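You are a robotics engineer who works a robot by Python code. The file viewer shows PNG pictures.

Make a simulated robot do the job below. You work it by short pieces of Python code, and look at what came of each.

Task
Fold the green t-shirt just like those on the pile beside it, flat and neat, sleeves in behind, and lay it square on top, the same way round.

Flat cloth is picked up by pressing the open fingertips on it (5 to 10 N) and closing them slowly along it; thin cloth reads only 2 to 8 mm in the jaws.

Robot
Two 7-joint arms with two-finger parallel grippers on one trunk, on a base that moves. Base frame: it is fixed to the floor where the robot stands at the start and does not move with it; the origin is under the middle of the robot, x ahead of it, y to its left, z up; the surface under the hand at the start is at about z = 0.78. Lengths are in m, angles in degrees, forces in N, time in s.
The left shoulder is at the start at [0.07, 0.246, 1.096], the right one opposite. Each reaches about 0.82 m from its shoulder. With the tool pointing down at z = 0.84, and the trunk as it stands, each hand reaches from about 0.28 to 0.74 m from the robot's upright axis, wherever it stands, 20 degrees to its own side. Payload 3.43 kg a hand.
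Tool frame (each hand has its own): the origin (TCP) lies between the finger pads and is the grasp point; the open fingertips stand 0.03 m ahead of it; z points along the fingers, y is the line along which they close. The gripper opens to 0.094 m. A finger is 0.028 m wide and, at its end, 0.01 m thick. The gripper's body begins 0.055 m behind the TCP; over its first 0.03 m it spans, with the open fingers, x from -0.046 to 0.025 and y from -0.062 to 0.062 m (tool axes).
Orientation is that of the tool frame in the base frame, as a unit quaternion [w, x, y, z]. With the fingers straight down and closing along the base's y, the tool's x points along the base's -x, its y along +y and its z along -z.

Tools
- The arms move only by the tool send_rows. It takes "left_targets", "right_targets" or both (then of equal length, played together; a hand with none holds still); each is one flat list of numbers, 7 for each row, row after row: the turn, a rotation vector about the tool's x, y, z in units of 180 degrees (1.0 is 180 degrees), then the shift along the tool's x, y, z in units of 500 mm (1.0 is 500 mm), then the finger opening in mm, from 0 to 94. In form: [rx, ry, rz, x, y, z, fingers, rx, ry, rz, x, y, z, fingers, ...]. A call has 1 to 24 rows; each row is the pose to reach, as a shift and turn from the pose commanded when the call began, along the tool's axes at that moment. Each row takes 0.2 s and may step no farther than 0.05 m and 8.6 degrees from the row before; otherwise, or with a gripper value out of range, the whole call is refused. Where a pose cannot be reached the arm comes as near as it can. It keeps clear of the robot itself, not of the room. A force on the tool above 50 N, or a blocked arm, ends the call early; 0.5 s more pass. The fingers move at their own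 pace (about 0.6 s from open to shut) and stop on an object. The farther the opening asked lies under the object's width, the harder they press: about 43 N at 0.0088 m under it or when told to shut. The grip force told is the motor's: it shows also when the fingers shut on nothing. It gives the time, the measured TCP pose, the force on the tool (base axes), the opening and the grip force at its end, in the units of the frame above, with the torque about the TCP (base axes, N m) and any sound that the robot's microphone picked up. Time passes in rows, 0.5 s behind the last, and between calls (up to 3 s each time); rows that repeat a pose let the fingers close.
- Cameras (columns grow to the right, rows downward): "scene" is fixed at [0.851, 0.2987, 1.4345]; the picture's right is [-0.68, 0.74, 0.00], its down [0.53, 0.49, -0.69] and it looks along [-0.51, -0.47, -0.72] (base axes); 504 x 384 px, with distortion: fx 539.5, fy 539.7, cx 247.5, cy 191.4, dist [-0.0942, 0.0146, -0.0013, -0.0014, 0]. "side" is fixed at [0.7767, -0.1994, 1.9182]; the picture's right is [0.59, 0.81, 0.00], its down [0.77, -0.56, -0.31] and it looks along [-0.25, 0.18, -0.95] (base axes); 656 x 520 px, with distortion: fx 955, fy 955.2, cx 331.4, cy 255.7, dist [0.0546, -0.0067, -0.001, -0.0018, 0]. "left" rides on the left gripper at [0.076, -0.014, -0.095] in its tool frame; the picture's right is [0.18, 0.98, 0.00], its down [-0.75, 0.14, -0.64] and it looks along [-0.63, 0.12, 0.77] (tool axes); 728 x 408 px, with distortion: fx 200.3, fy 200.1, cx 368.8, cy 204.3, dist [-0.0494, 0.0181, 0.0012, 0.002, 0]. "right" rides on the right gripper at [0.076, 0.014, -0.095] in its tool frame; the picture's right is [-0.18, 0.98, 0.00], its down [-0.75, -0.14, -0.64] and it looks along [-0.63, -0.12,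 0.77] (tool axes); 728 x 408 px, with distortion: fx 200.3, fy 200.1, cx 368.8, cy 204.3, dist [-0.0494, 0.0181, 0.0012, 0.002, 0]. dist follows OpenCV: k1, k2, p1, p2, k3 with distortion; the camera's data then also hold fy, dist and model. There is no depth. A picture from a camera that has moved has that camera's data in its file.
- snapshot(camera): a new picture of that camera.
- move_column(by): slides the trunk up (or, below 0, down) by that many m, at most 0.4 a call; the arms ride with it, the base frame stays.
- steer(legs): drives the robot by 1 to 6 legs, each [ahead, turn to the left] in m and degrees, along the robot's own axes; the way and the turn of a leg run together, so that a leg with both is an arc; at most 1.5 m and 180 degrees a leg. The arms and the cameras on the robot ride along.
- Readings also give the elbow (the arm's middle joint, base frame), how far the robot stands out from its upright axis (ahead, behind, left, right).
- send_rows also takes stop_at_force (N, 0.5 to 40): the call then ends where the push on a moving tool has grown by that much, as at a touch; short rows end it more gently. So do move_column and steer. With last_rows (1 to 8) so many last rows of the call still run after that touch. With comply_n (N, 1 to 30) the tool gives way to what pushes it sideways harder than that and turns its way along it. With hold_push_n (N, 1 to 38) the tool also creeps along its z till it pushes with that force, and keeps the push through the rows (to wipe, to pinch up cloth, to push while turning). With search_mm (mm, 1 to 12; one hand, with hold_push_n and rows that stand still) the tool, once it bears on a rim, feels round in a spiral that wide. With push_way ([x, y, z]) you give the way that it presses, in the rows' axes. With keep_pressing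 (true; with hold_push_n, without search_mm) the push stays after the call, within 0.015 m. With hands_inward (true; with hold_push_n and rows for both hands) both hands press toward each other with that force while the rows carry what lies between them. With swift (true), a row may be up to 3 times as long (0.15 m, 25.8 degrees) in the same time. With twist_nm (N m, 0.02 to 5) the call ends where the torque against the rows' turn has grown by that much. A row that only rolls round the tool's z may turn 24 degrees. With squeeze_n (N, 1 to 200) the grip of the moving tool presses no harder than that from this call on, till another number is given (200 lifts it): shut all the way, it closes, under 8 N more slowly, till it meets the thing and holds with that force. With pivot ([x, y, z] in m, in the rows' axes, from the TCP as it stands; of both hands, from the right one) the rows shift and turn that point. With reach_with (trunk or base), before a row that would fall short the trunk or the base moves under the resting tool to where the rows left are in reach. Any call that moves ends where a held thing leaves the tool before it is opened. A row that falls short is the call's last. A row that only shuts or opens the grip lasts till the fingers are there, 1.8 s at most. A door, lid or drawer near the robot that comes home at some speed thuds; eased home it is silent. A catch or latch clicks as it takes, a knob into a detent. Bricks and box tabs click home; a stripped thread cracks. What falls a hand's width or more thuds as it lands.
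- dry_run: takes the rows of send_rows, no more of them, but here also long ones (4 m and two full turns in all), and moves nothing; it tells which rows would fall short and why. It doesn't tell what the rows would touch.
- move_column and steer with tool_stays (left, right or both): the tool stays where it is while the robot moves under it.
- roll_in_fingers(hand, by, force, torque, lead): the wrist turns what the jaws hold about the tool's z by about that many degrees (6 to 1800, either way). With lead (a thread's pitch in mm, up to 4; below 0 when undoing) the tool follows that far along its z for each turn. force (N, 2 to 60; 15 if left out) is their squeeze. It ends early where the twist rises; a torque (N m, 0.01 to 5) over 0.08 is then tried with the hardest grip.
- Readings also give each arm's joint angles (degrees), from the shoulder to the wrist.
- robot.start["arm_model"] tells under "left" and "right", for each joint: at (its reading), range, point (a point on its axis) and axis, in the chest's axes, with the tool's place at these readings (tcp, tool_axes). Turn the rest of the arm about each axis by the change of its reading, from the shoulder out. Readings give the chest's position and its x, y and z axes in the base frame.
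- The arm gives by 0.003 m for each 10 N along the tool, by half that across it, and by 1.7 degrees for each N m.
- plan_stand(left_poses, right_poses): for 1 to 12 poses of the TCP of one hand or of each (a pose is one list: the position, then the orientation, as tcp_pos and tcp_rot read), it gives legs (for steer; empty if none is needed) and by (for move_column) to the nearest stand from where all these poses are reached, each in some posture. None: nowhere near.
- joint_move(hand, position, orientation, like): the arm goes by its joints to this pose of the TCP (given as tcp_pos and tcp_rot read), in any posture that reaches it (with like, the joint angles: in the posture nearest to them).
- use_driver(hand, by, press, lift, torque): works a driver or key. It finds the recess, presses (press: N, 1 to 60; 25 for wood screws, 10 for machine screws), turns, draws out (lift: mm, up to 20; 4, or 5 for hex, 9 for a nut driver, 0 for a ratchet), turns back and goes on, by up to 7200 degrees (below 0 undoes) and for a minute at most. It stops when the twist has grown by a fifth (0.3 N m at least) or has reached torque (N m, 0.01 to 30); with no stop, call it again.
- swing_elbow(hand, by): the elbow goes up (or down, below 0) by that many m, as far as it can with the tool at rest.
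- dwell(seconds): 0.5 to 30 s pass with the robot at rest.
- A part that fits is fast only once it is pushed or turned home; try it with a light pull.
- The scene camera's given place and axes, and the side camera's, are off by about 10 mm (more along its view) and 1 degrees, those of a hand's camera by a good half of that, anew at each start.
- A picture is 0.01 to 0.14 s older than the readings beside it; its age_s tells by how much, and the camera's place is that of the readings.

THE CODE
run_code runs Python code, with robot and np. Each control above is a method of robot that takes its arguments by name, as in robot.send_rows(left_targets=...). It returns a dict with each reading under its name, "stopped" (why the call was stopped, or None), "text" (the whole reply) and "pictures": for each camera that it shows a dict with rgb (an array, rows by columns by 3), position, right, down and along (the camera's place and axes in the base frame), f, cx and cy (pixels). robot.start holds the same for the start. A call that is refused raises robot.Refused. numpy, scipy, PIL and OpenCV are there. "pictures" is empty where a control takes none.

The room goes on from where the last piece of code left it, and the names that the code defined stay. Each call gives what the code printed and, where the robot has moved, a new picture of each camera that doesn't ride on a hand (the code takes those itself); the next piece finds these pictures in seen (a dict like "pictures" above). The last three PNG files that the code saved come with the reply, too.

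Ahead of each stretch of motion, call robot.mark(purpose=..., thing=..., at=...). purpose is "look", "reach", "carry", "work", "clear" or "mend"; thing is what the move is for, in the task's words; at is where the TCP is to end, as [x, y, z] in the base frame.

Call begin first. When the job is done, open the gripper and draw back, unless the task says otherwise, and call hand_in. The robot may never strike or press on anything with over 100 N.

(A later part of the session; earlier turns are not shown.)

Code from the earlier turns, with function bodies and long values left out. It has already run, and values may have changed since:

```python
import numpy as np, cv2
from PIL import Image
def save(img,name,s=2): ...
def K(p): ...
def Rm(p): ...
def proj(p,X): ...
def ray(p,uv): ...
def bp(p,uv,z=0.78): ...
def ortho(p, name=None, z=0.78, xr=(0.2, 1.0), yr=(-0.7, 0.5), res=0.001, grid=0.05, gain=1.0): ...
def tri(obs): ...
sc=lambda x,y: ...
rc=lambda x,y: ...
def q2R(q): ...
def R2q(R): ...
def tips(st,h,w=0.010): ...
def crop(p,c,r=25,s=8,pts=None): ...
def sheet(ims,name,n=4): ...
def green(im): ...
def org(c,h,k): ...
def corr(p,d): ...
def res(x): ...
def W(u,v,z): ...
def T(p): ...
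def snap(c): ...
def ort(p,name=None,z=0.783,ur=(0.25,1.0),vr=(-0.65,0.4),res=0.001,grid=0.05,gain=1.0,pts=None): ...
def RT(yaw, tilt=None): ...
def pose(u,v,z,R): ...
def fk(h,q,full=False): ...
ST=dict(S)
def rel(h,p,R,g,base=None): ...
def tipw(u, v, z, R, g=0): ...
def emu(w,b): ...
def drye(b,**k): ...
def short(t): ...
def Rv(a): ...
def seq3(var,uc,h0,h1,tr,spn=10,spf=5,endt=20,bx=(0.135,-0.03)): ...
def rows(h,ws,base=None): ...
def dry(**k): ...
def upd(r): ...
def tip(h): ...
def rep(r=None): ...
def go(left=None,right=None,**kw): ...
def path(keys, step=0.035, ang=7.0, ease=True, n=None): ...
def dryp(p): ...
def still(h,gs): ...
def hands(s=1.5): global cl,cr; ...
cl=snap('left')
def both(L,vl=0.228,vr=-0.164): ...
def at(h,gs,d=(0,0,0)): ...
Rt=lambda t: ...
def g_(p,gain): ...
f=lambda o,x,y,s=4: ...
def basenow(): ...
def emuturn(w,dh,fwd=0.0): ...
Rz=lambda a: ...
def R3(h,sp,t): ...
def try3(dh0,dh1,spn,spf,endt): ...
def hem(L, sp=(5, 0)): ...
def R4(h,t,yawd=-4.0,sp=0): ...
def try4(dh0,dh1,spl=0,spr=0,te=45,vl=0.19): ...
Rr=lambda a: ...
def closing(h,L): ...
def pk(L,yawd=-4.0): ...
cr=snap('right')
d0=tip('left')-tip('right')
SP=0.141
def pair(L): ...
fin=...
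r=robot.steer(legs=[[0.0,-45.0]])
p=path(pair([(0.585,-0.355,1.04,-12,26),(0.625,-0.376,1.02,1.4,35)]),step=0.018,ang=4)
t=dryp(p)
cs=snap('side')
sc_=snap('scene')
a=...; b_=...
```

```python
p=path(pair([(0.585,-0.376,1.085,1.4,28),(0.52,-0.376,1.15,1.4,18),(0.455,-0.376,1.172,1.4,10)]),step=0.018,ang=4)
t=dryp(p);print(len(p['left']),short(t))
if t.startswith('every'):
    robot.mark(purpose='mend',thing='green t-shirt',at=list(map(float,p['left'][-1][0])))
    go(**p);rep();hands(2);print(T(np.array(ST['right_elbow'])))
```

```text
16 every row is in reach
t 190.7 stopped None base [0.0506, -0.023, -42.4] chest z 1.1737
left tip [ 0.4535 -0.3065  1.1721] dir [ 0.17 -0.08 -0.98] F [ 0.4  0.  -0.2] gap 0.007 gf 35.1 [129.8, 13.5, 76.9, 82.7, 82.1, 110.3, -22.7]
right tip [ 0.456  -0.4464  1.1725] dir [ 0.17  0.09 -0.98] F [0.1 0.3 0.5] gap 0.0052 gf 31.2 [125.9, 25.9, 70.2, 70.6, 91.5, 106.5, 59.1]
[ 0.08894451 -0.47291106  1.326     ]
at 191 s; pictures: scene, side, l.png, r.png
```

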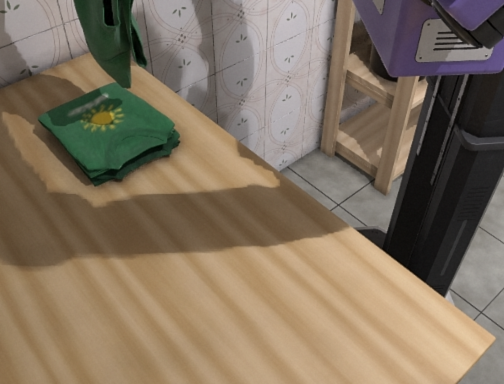

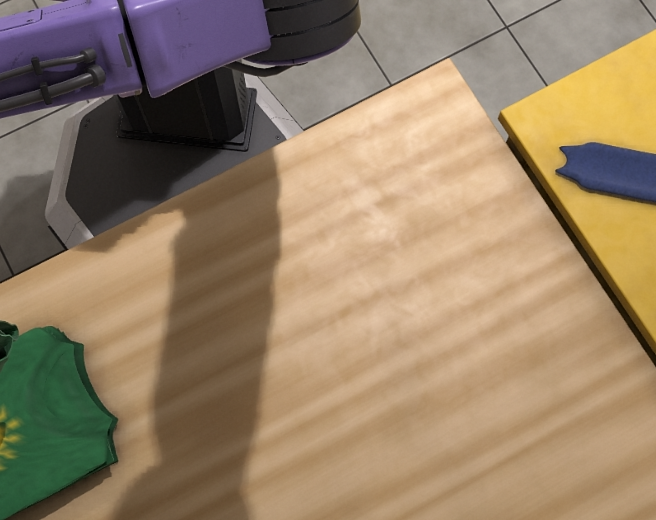

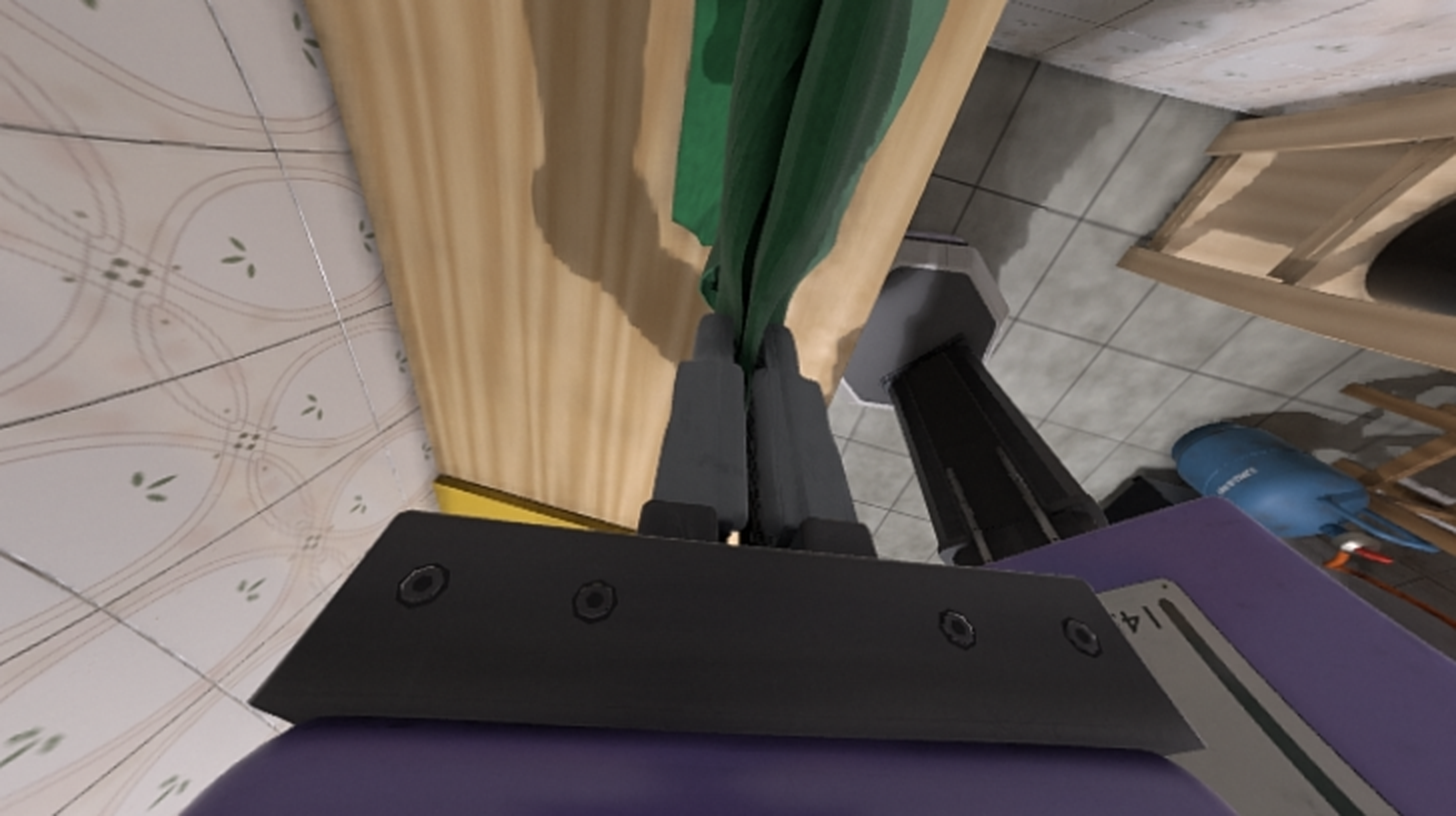

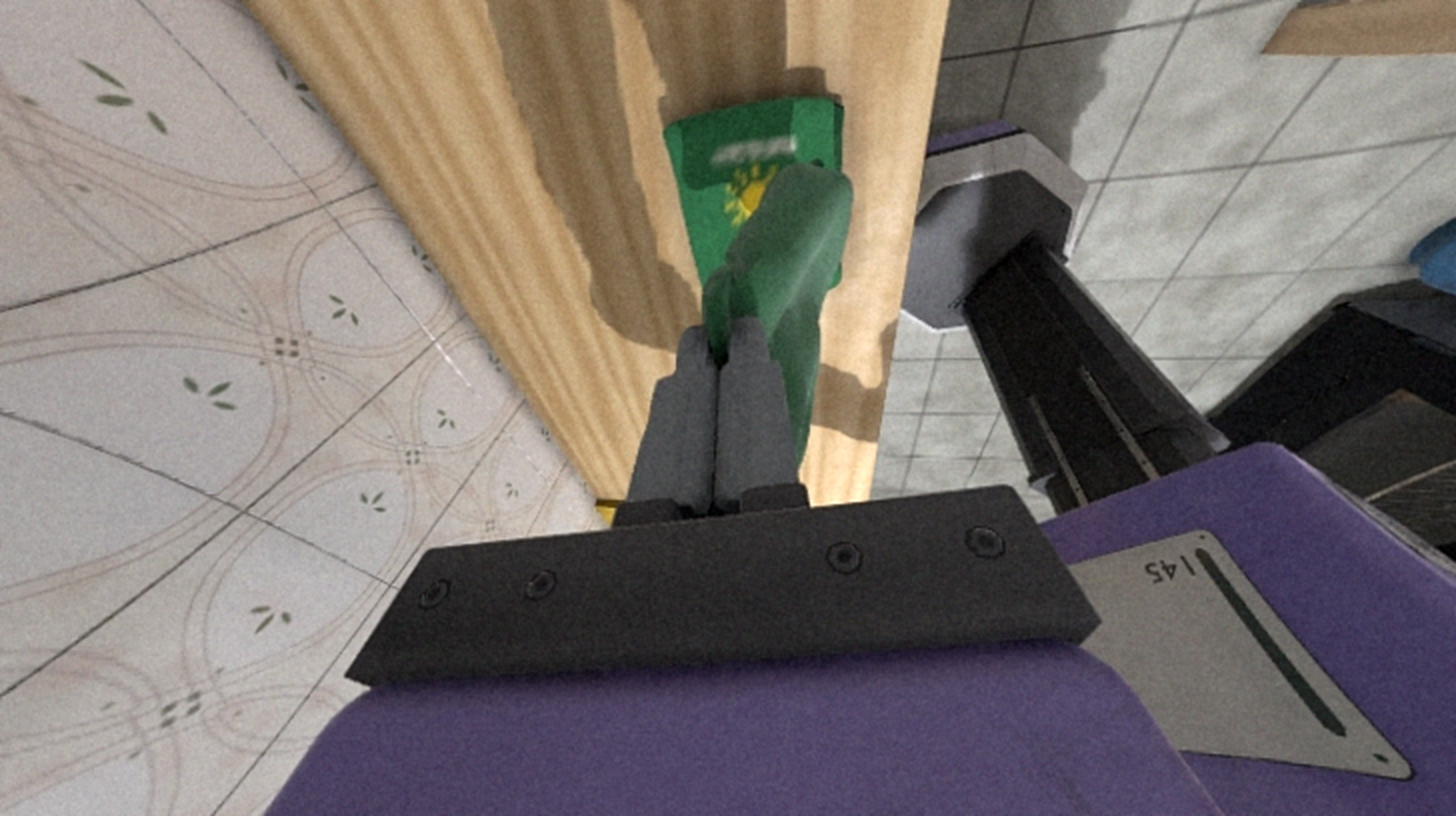

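```python
sc_=snap('scene');cs=snap('side')
crop(g_(sc_,2.0),(115,70),r=75,s=7).save('o1.png')
def onv(p,px,v):
    d=T(ray(p,[px])[0]);o=T(p['position']);return (o+d*(v-o[1])/d[1]).round(3)
for v in (-0.28,-0.31,-0.34): print(v,onv(sc_,(129,88),v),onv(sc_,(145,67),v))
print(T(bp(cr,[(409,81)],0.82)),T(bp(cr,[(409,81)],0.88)))
```

```text
-0.28 [ 0.478 -0.28   0.927] [ 0.444 -0.28   0.951]
-0.31 [ 0.463 -0.31   0.905] [ 0.427 -0.31   0.93 ]
-0.34 [ 0.449 -0.34   0.882] [ 0.411 -0.34   0.909]
[[ 0.42858981 -0.41460022  0.82      ]] [[ 0.42787563 -0.42985255  0.88      ]]
at 192 s; pictures: o1.png
```

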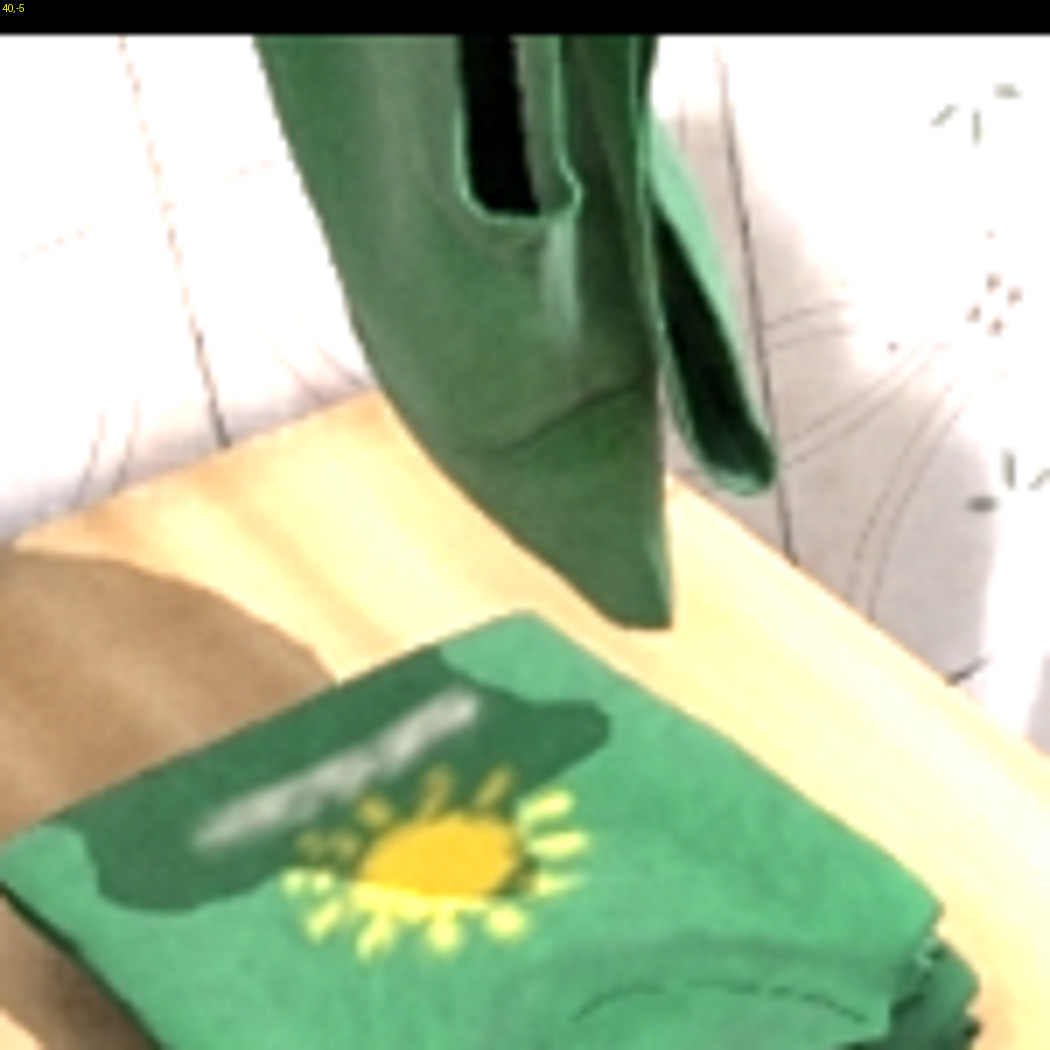

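```python
p=path(pair([(0.455,-0.376,1.128,1.4,12),(0.505,-0.376,1.085,1.4,16),(0.565,-0.376,1.03,1.0,20),(0.605,-0.376,0.992,-1.0,22)]),step=0.014,ang=4)
t=dryp(p);print(len(p['left']),short(t))
if t.startswith('every'):
    robot.mark(purpose='work',thing='green t-shirt',at=list(map(float,p['left'][-1][0])))
    go(**p);rep();hands(1.5)
    sc_=snap('scene');cs=snap('side')
    ort(cl,'a.png',z=0.825,ur=(0.36,0.68),vr=(-0.5,-0.2),res=0.0005,gain=1.6);a=Image.open('a.png').copy()
    ort(cr,'a.png',z=0.825,ur=(0.36,0.68),vr=(-0.5,-0.2),res=0.0005,gain=1.6);b_=Image.open('a.png').copy()
    sheet([a,b_],'o2.png',2);save(np.clip(cr['rgb']*1.4,0,255).astype(np.uint8),'r.png',1.5)
    sheet([crop(g_(sc_,1.9),(90,125),r=80,s=5),crop(g_(cs,1.7),(80,420),r=80,s=5)],'o1.png',2)
```

```text
20 every row is in reach
t 196.6 stopped None base [0.0506, -0.023, -42.4] chest z 1.1737
left tip [ 0.6064 -0.3053  0.9918] dir [ 0.37 -0.09 -0.92] F [-0.1 -0.3  0.2] gap 0.007 gf 34.6 [112.4, 18.7, 63.5, 83.0, 66.0, 85.6, -17.5]
right tip [ 0.6044 -0.4463  0.992 ] dir [ 0.37  0.09 -0.93] F [-0.4  1.   1.8] gap 0.0055 gf 30.9 [99.1, 8.8, 74.2, 46.9, 90.6, 75.6, 66.7]
at 197 s; pictures: scene, side, o2.png, r.png, o1.png
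```

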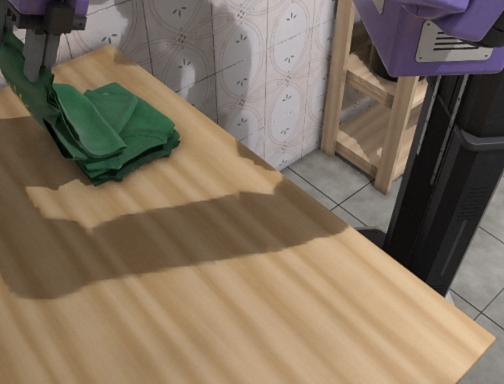

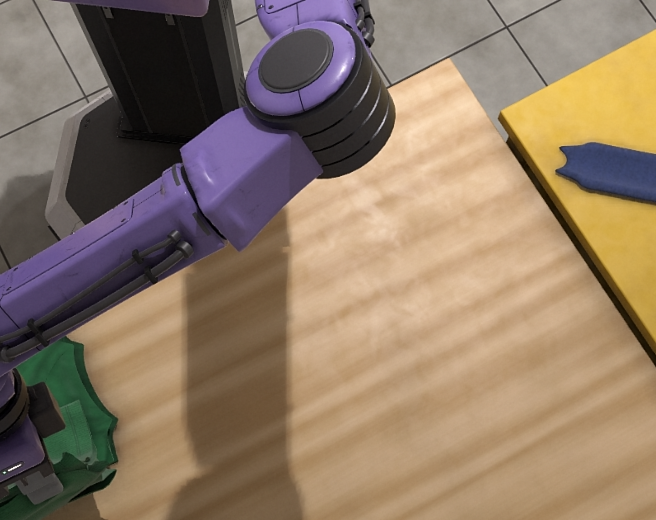

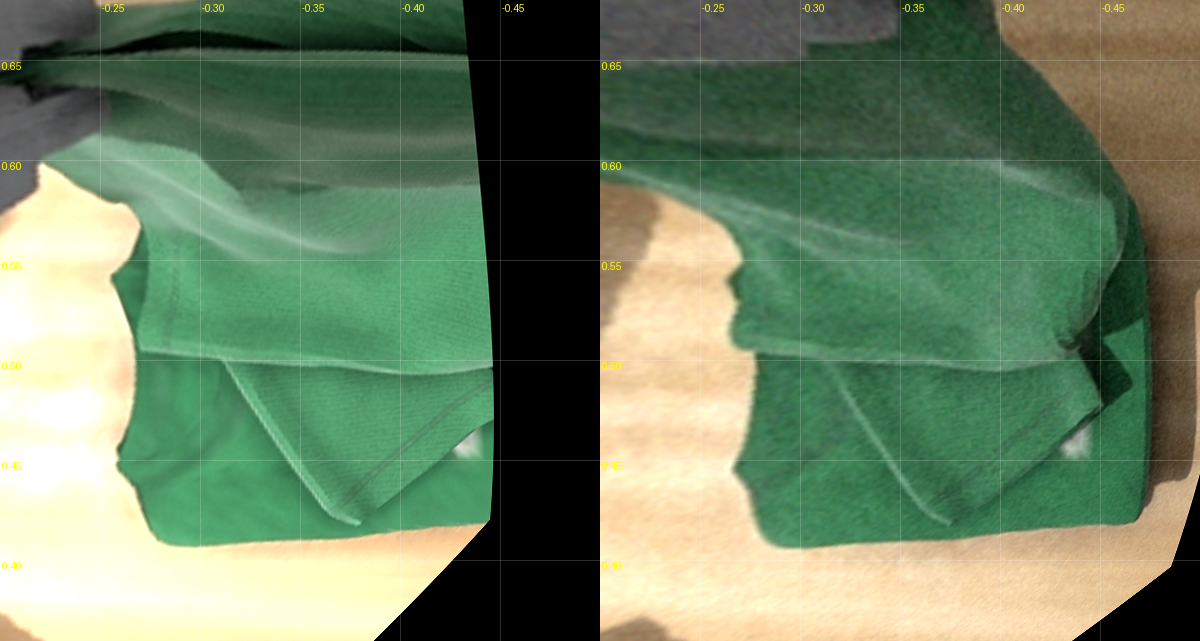

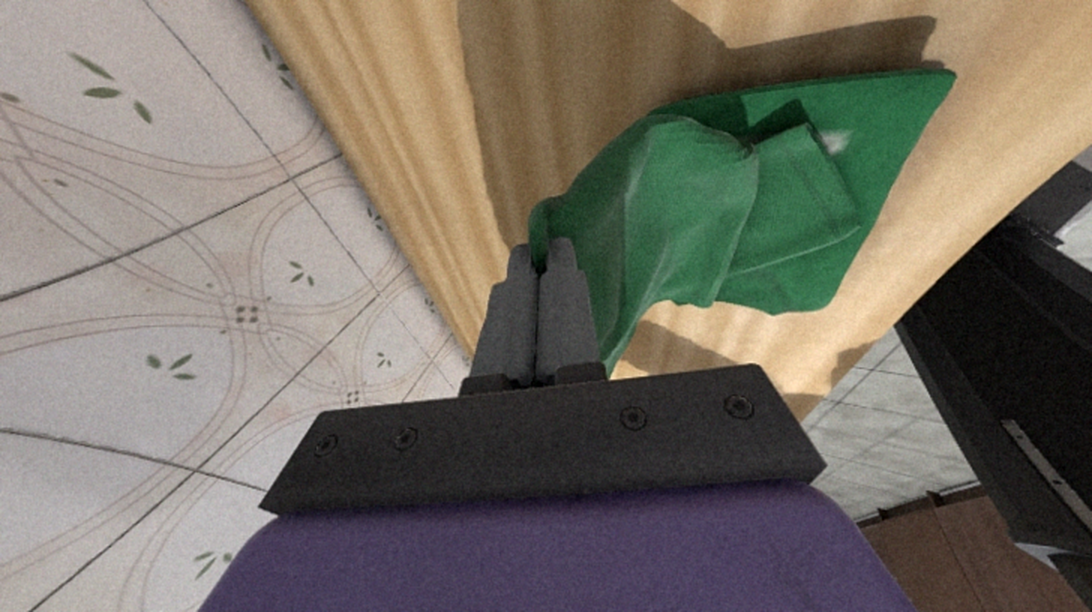

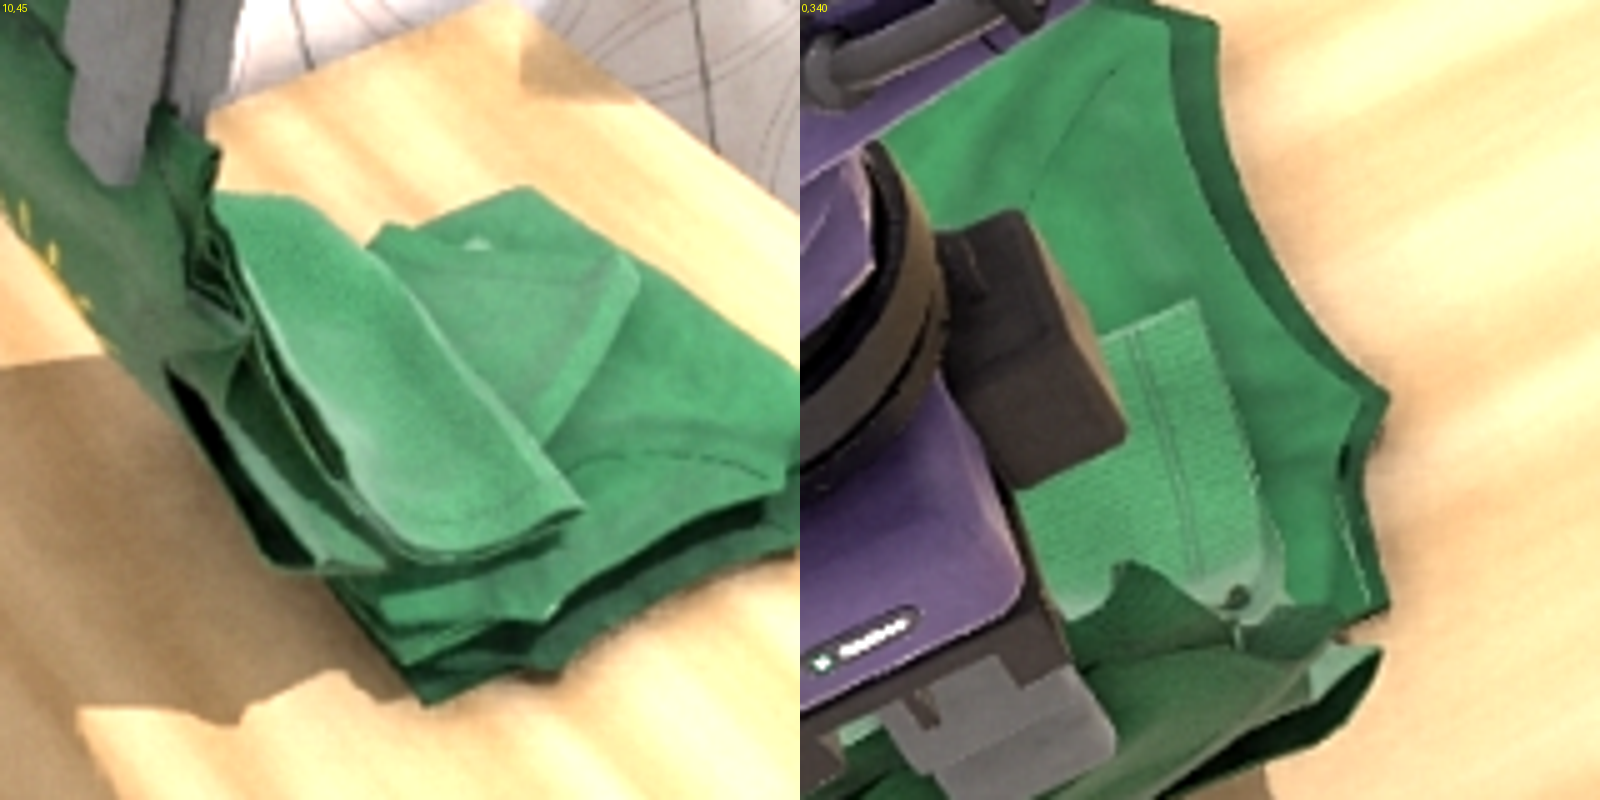

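```python
p=path(pair([(0.555,-0.376,0.982,0.0,27),(0.49,-0.376,0.94,1.0,35),(0.45,-0.376,0.89,1.4,43),(0.434,-0.376,0.858,1.4,48)]),step=0.013,ang=4)
t=dryp(p);print(len(p['left']),short(t))
def look():
    global sc_,cs,cl,cr
    sc_=snap('scene');cs=snap('side');cl=snap('left');cr=snap('right')
    ims=[]
    for c,gn in((sc_,1.7),(cs,1.6),(cl,1.5),(cr,1.7)):
        ort(c,'o2.png',z=0.835,ur=(0.36,0.64),vr=(-0.52,-0.2),res=0.0005,gain=gn,pts=[(0.405,-0.285),(0.415,-0.468),(0.585,-0.468),(0.585,-0.28),(0.445,-0.252),(0.542,-0.248)]);ims.append(Image.open('o2.png').copy())
    sheet(ims,'o2.png',2)
    sheet([Image.fromarray(np.clip(c['rgb']*g,0,255).astype(np.uint8)).resize((1092,612),Image.LANCZOS) for c,g in((cl,1.2),(cr,1.5))],'r.png',1)
    sheet([crop(g_(sc_,1.9),(105,125),r=80,s=5),crop(g_(cs,1.7),(80,420),r=100,s=4)],'o1.png',2)
if t.startswith('every'):
    robot.mark(purpose='carry',thing='green t-shirt',at=list(map(float,p['left'][-1][0])))
    go(**p);rep();look()
```

```text
20 every row is in reach
t 201.5 stopped None base [0.0506, -0.023, -42.4] chest z 1.1737
left tip [ 0.4324 -0.3067  0.8582] dir [ 0.74 -0.06 -0.66] F [0.8 0.2 0.3] gap 0.007 gf 34.3 [105.8, -14.6, 49.8, 94.8, 39.9, 99.4, 29.6]
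right tip [ 0.4353 -0.4451  0.8571] dir [ 0.74  0.12 -0.66] F [0.  1.7 3.3] gap 0.0049 gf 29.7 [82.0, 57.1, 70.8, 109.1, 47.5, 24.0, 117.4]
at 202 s; pictures: scene, side, o2.png, r.png, o1.png
```

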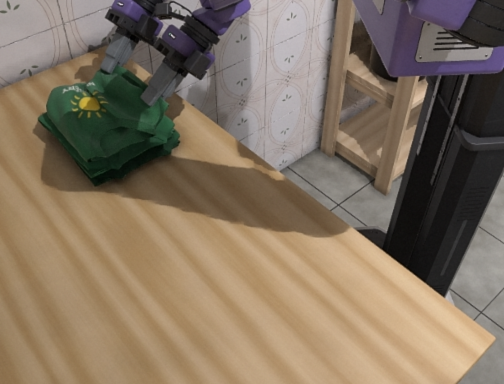

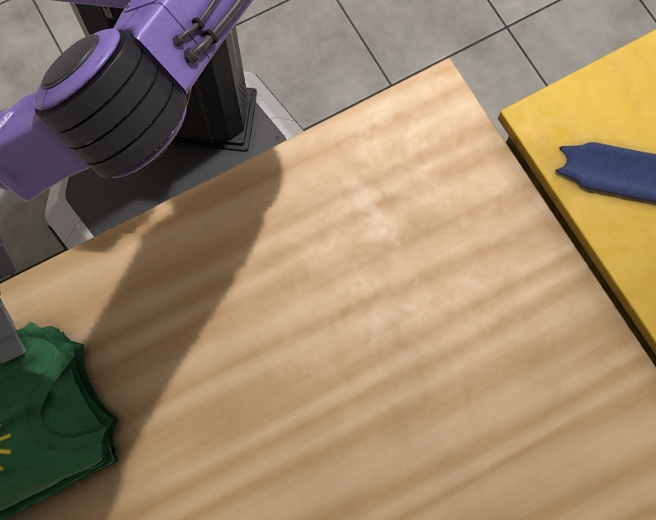

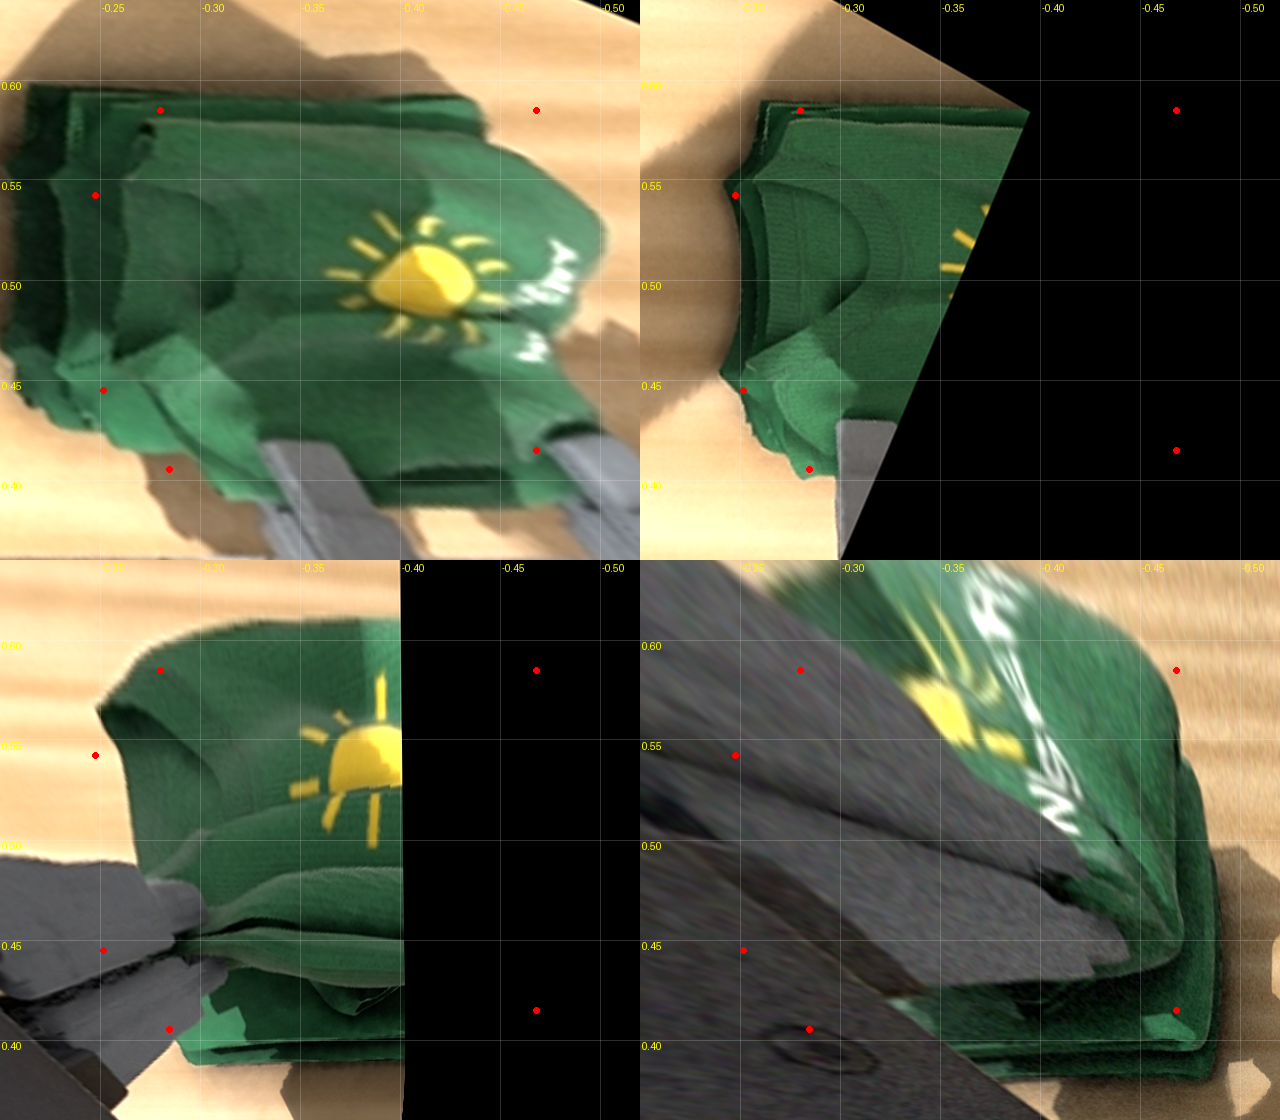

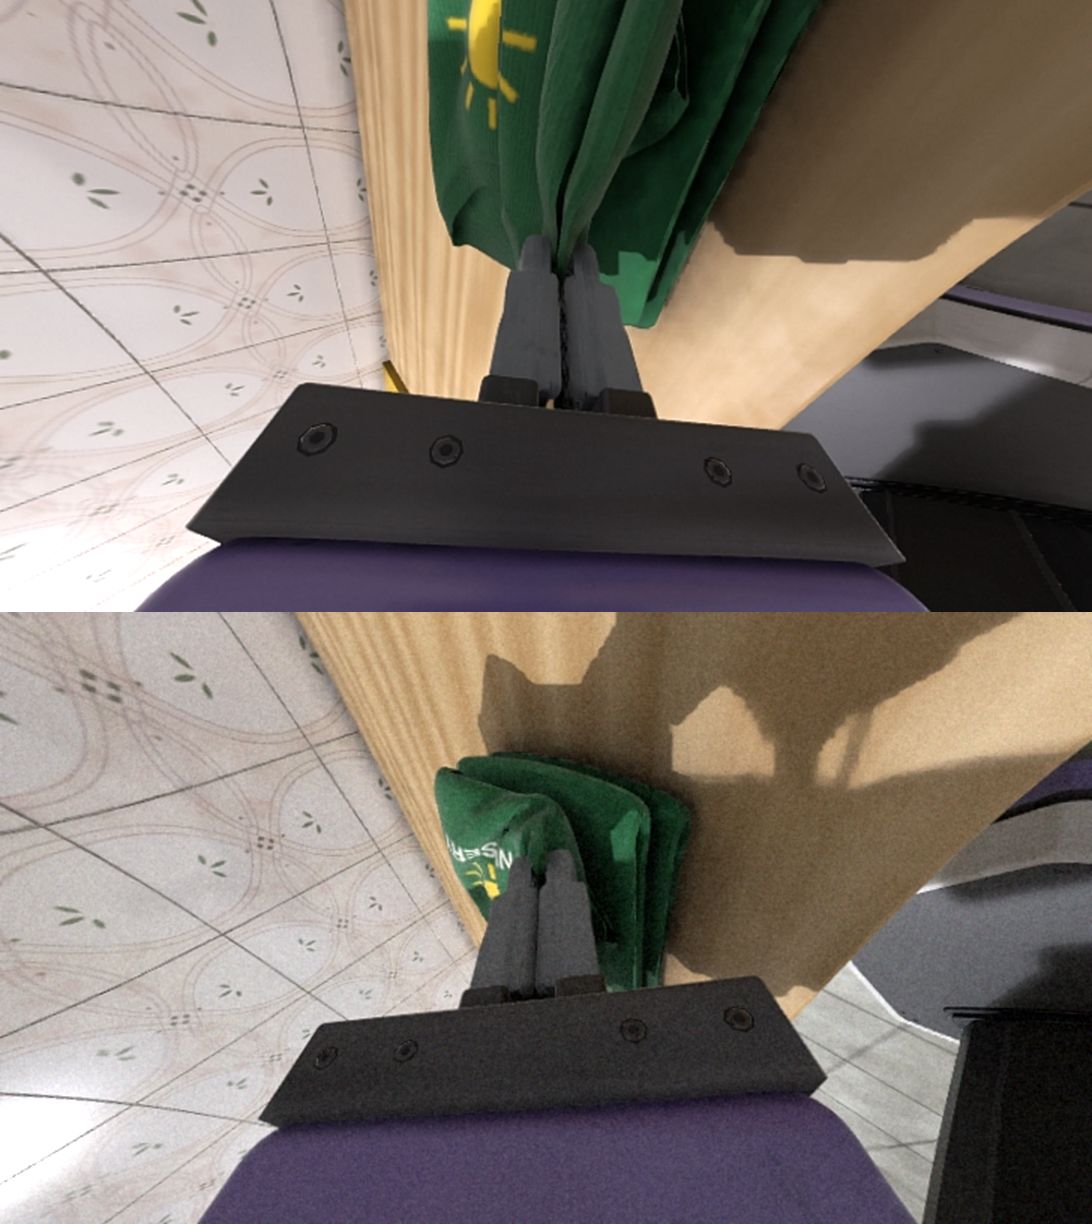

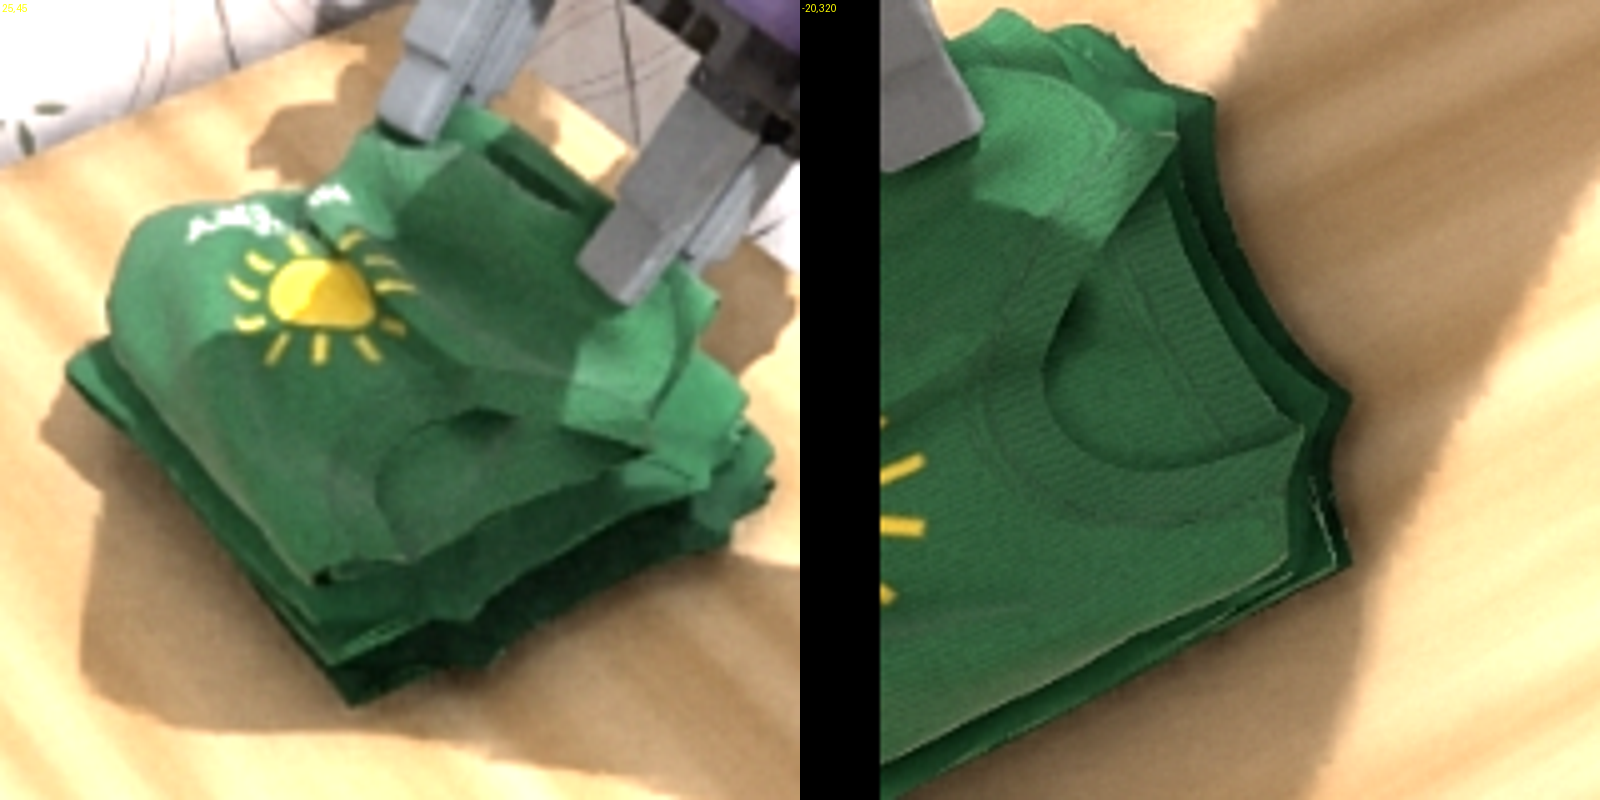

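```python
S5=lambda x,y:f((25,45),x,y,5)
for n,obs_ in [('sun',[(sc_,S5(320,292)),(cl,(487/1.5,45/1.5)),(cr,(492/1.5,(888-612)/1.5))]),('corner',[(sc_,S5(135,222)),(cr,(442/1.5,(770-612)/1.5))]),
  ('colF',[(sc_,S5(408,560)),(cs,f((-20,320),1303-800,428)),(cl,(455/1.5,244/1.5))]),('colN',[(sc_,S5(650,445)),(cs,f((-20,320),1176-800,133))]),('shF',[(sc_,S5(322,578)),(cs,f((-20,320),1287-800,558))]),('N',[(sc_,S5(340,195)),(cr,(508/1.5,(860-612)/1.5))])]:
    X,e=tri(obs_);print(n,T(X).round(3),e)
crop(g_(cr,2.0),(360,150),r=90,s=6).save('o1.png')
print(T(np.array(ST['right_elbow'])))
```

```text
sun [ 0.512 -0.386  0.853] [array([-1.1,  1.7]), array([ -2.4, -10.7]), array([3.1, 4.6])]
corner [ 0.536 -0.477  0.849] [array([1.2, 0.9]), array([-2.9, -1.1])]
colF [ 0.552 -0.256  0.841] [array([ 0.4, -0. ]), array([-0.1,  0.6]), array([-0.1,  0.1])]
colN [ 0.46  -0.252  0.841] [array([ 0.4, -0.2]), array([0.1, 0.5])]
shF [ 0.577 -0.275  0.834] [array([-1.1,  0.6]), array([-0.5, -1.9])]
N [ 0.473 -0.436  0.854] [array([0.1, 0. ]), array([-0.2, -0.1])]
[-0.02535074 -0.54653576  1.139     ]
at 202 s; pictures: o1.png
```

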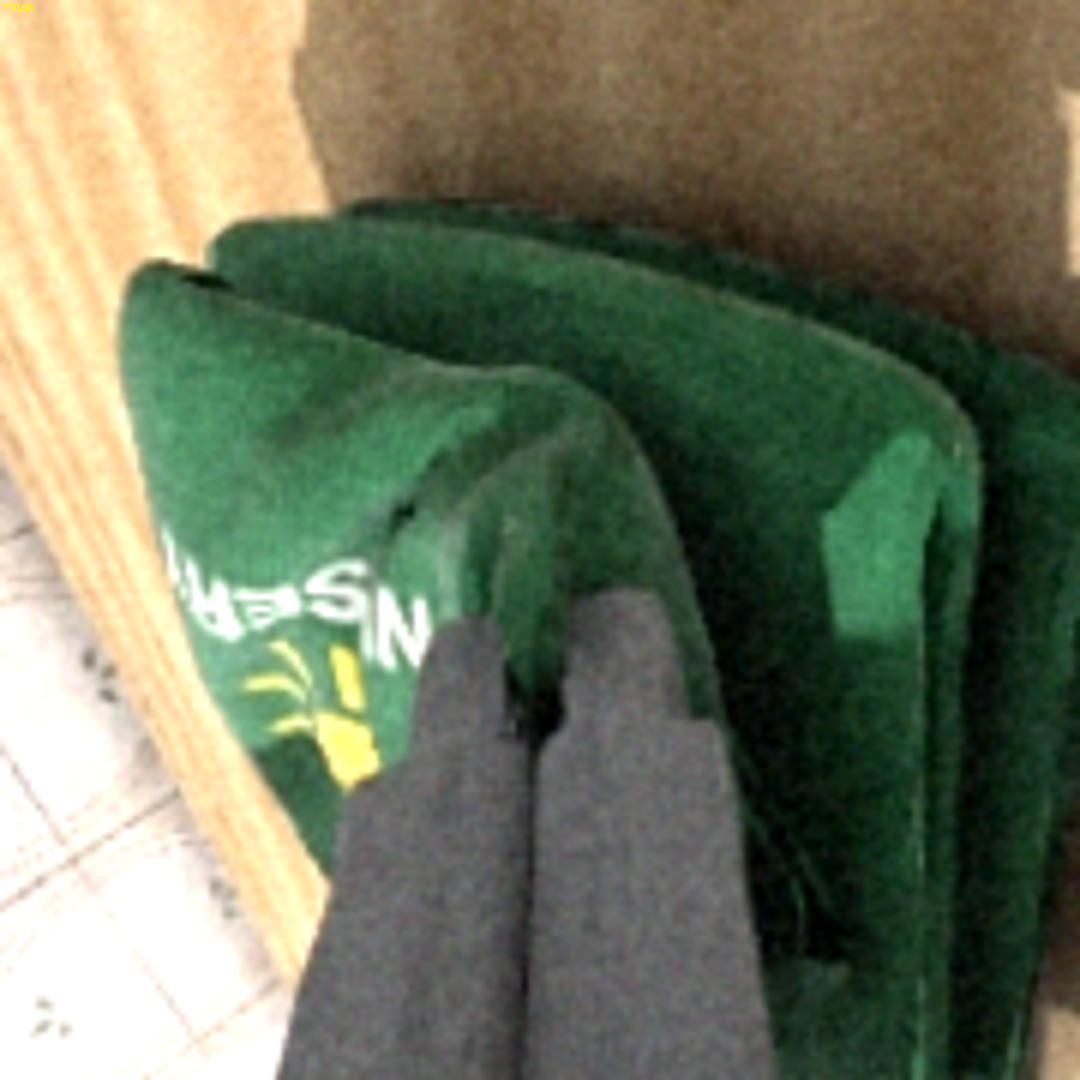

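```python
p=path(pair([(0.419,-0.375,0.846,1.8,52)]),step=0.005,ang=2,ease=False)
t=dryp(p);print(short(t))
go(**p);rep()
op={h:still(h,[18]) for h in('left','right')}
p=path(pair([(0.392,-0.375,0.856,1.8,48),(0.385,-0.375,0.89,1.8,35),(0.42,-0.375,0.925,1.8,22)]),step=0.014,ang=5)
p={h:op[h]+[(a,b_,20) for a,b_,g in p[h]] for h in p}
t=dryp(p);print(short(t))
if t.startswith('every'):
    robot.mark(purpose='clear',thing='green t-shirt',at=list(map(float,p['left'][-1][0])))
    go(**p);rep();look()
```

```text
every row is in reach
t 206.5 stopped None base [0.0506, -0.023, -42.4] chest z 1.1737
left tip [ 0.4169 -0.3045  0.8461] dir [ 0.79 -0.05 -0.61] F [ 1.7 -0.5  0. ] gap 0.007 gf 33.4 [100.9, -17.6, 49.8, 92.5, 32.7, 107.6, 27.4]
right tip [ 0.4216 -0.4452  0.8459] dir [ 0.78  0.12 -0.61] F [0.1 2.  3.4] gap 0.0049 gf 30.0 [75.2, 60.5, 74.4, 110.6, 38.4, 19.5, 122.8]
every row is in reach
t 209.7 stopped None base [0.0506, -0.023, -42.4] chest z 1.1729
left tip [ 0.4177 -0.3041  0.925 ] dir [ 0.38 -0.07 -0.92] F [-0.2  0.1  0.2] gap 0.0208 gf 0.0 [102.4, 9.3, 72.0, 102.0, 48.3, 99.0, 11.4]
right tip [ 0.4225 -0.4455  0.9257] dir [ 0.37  0.11 -0.92] F [-0.4  1.1  1.3] gap 0.0211 gf 0.2 [104.5, 46.9, 65.6, 103.5, 79.5, 60.7, 87.9]
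at 210 s; pictures: scene, side, o2.png, r.png, o1.png
```

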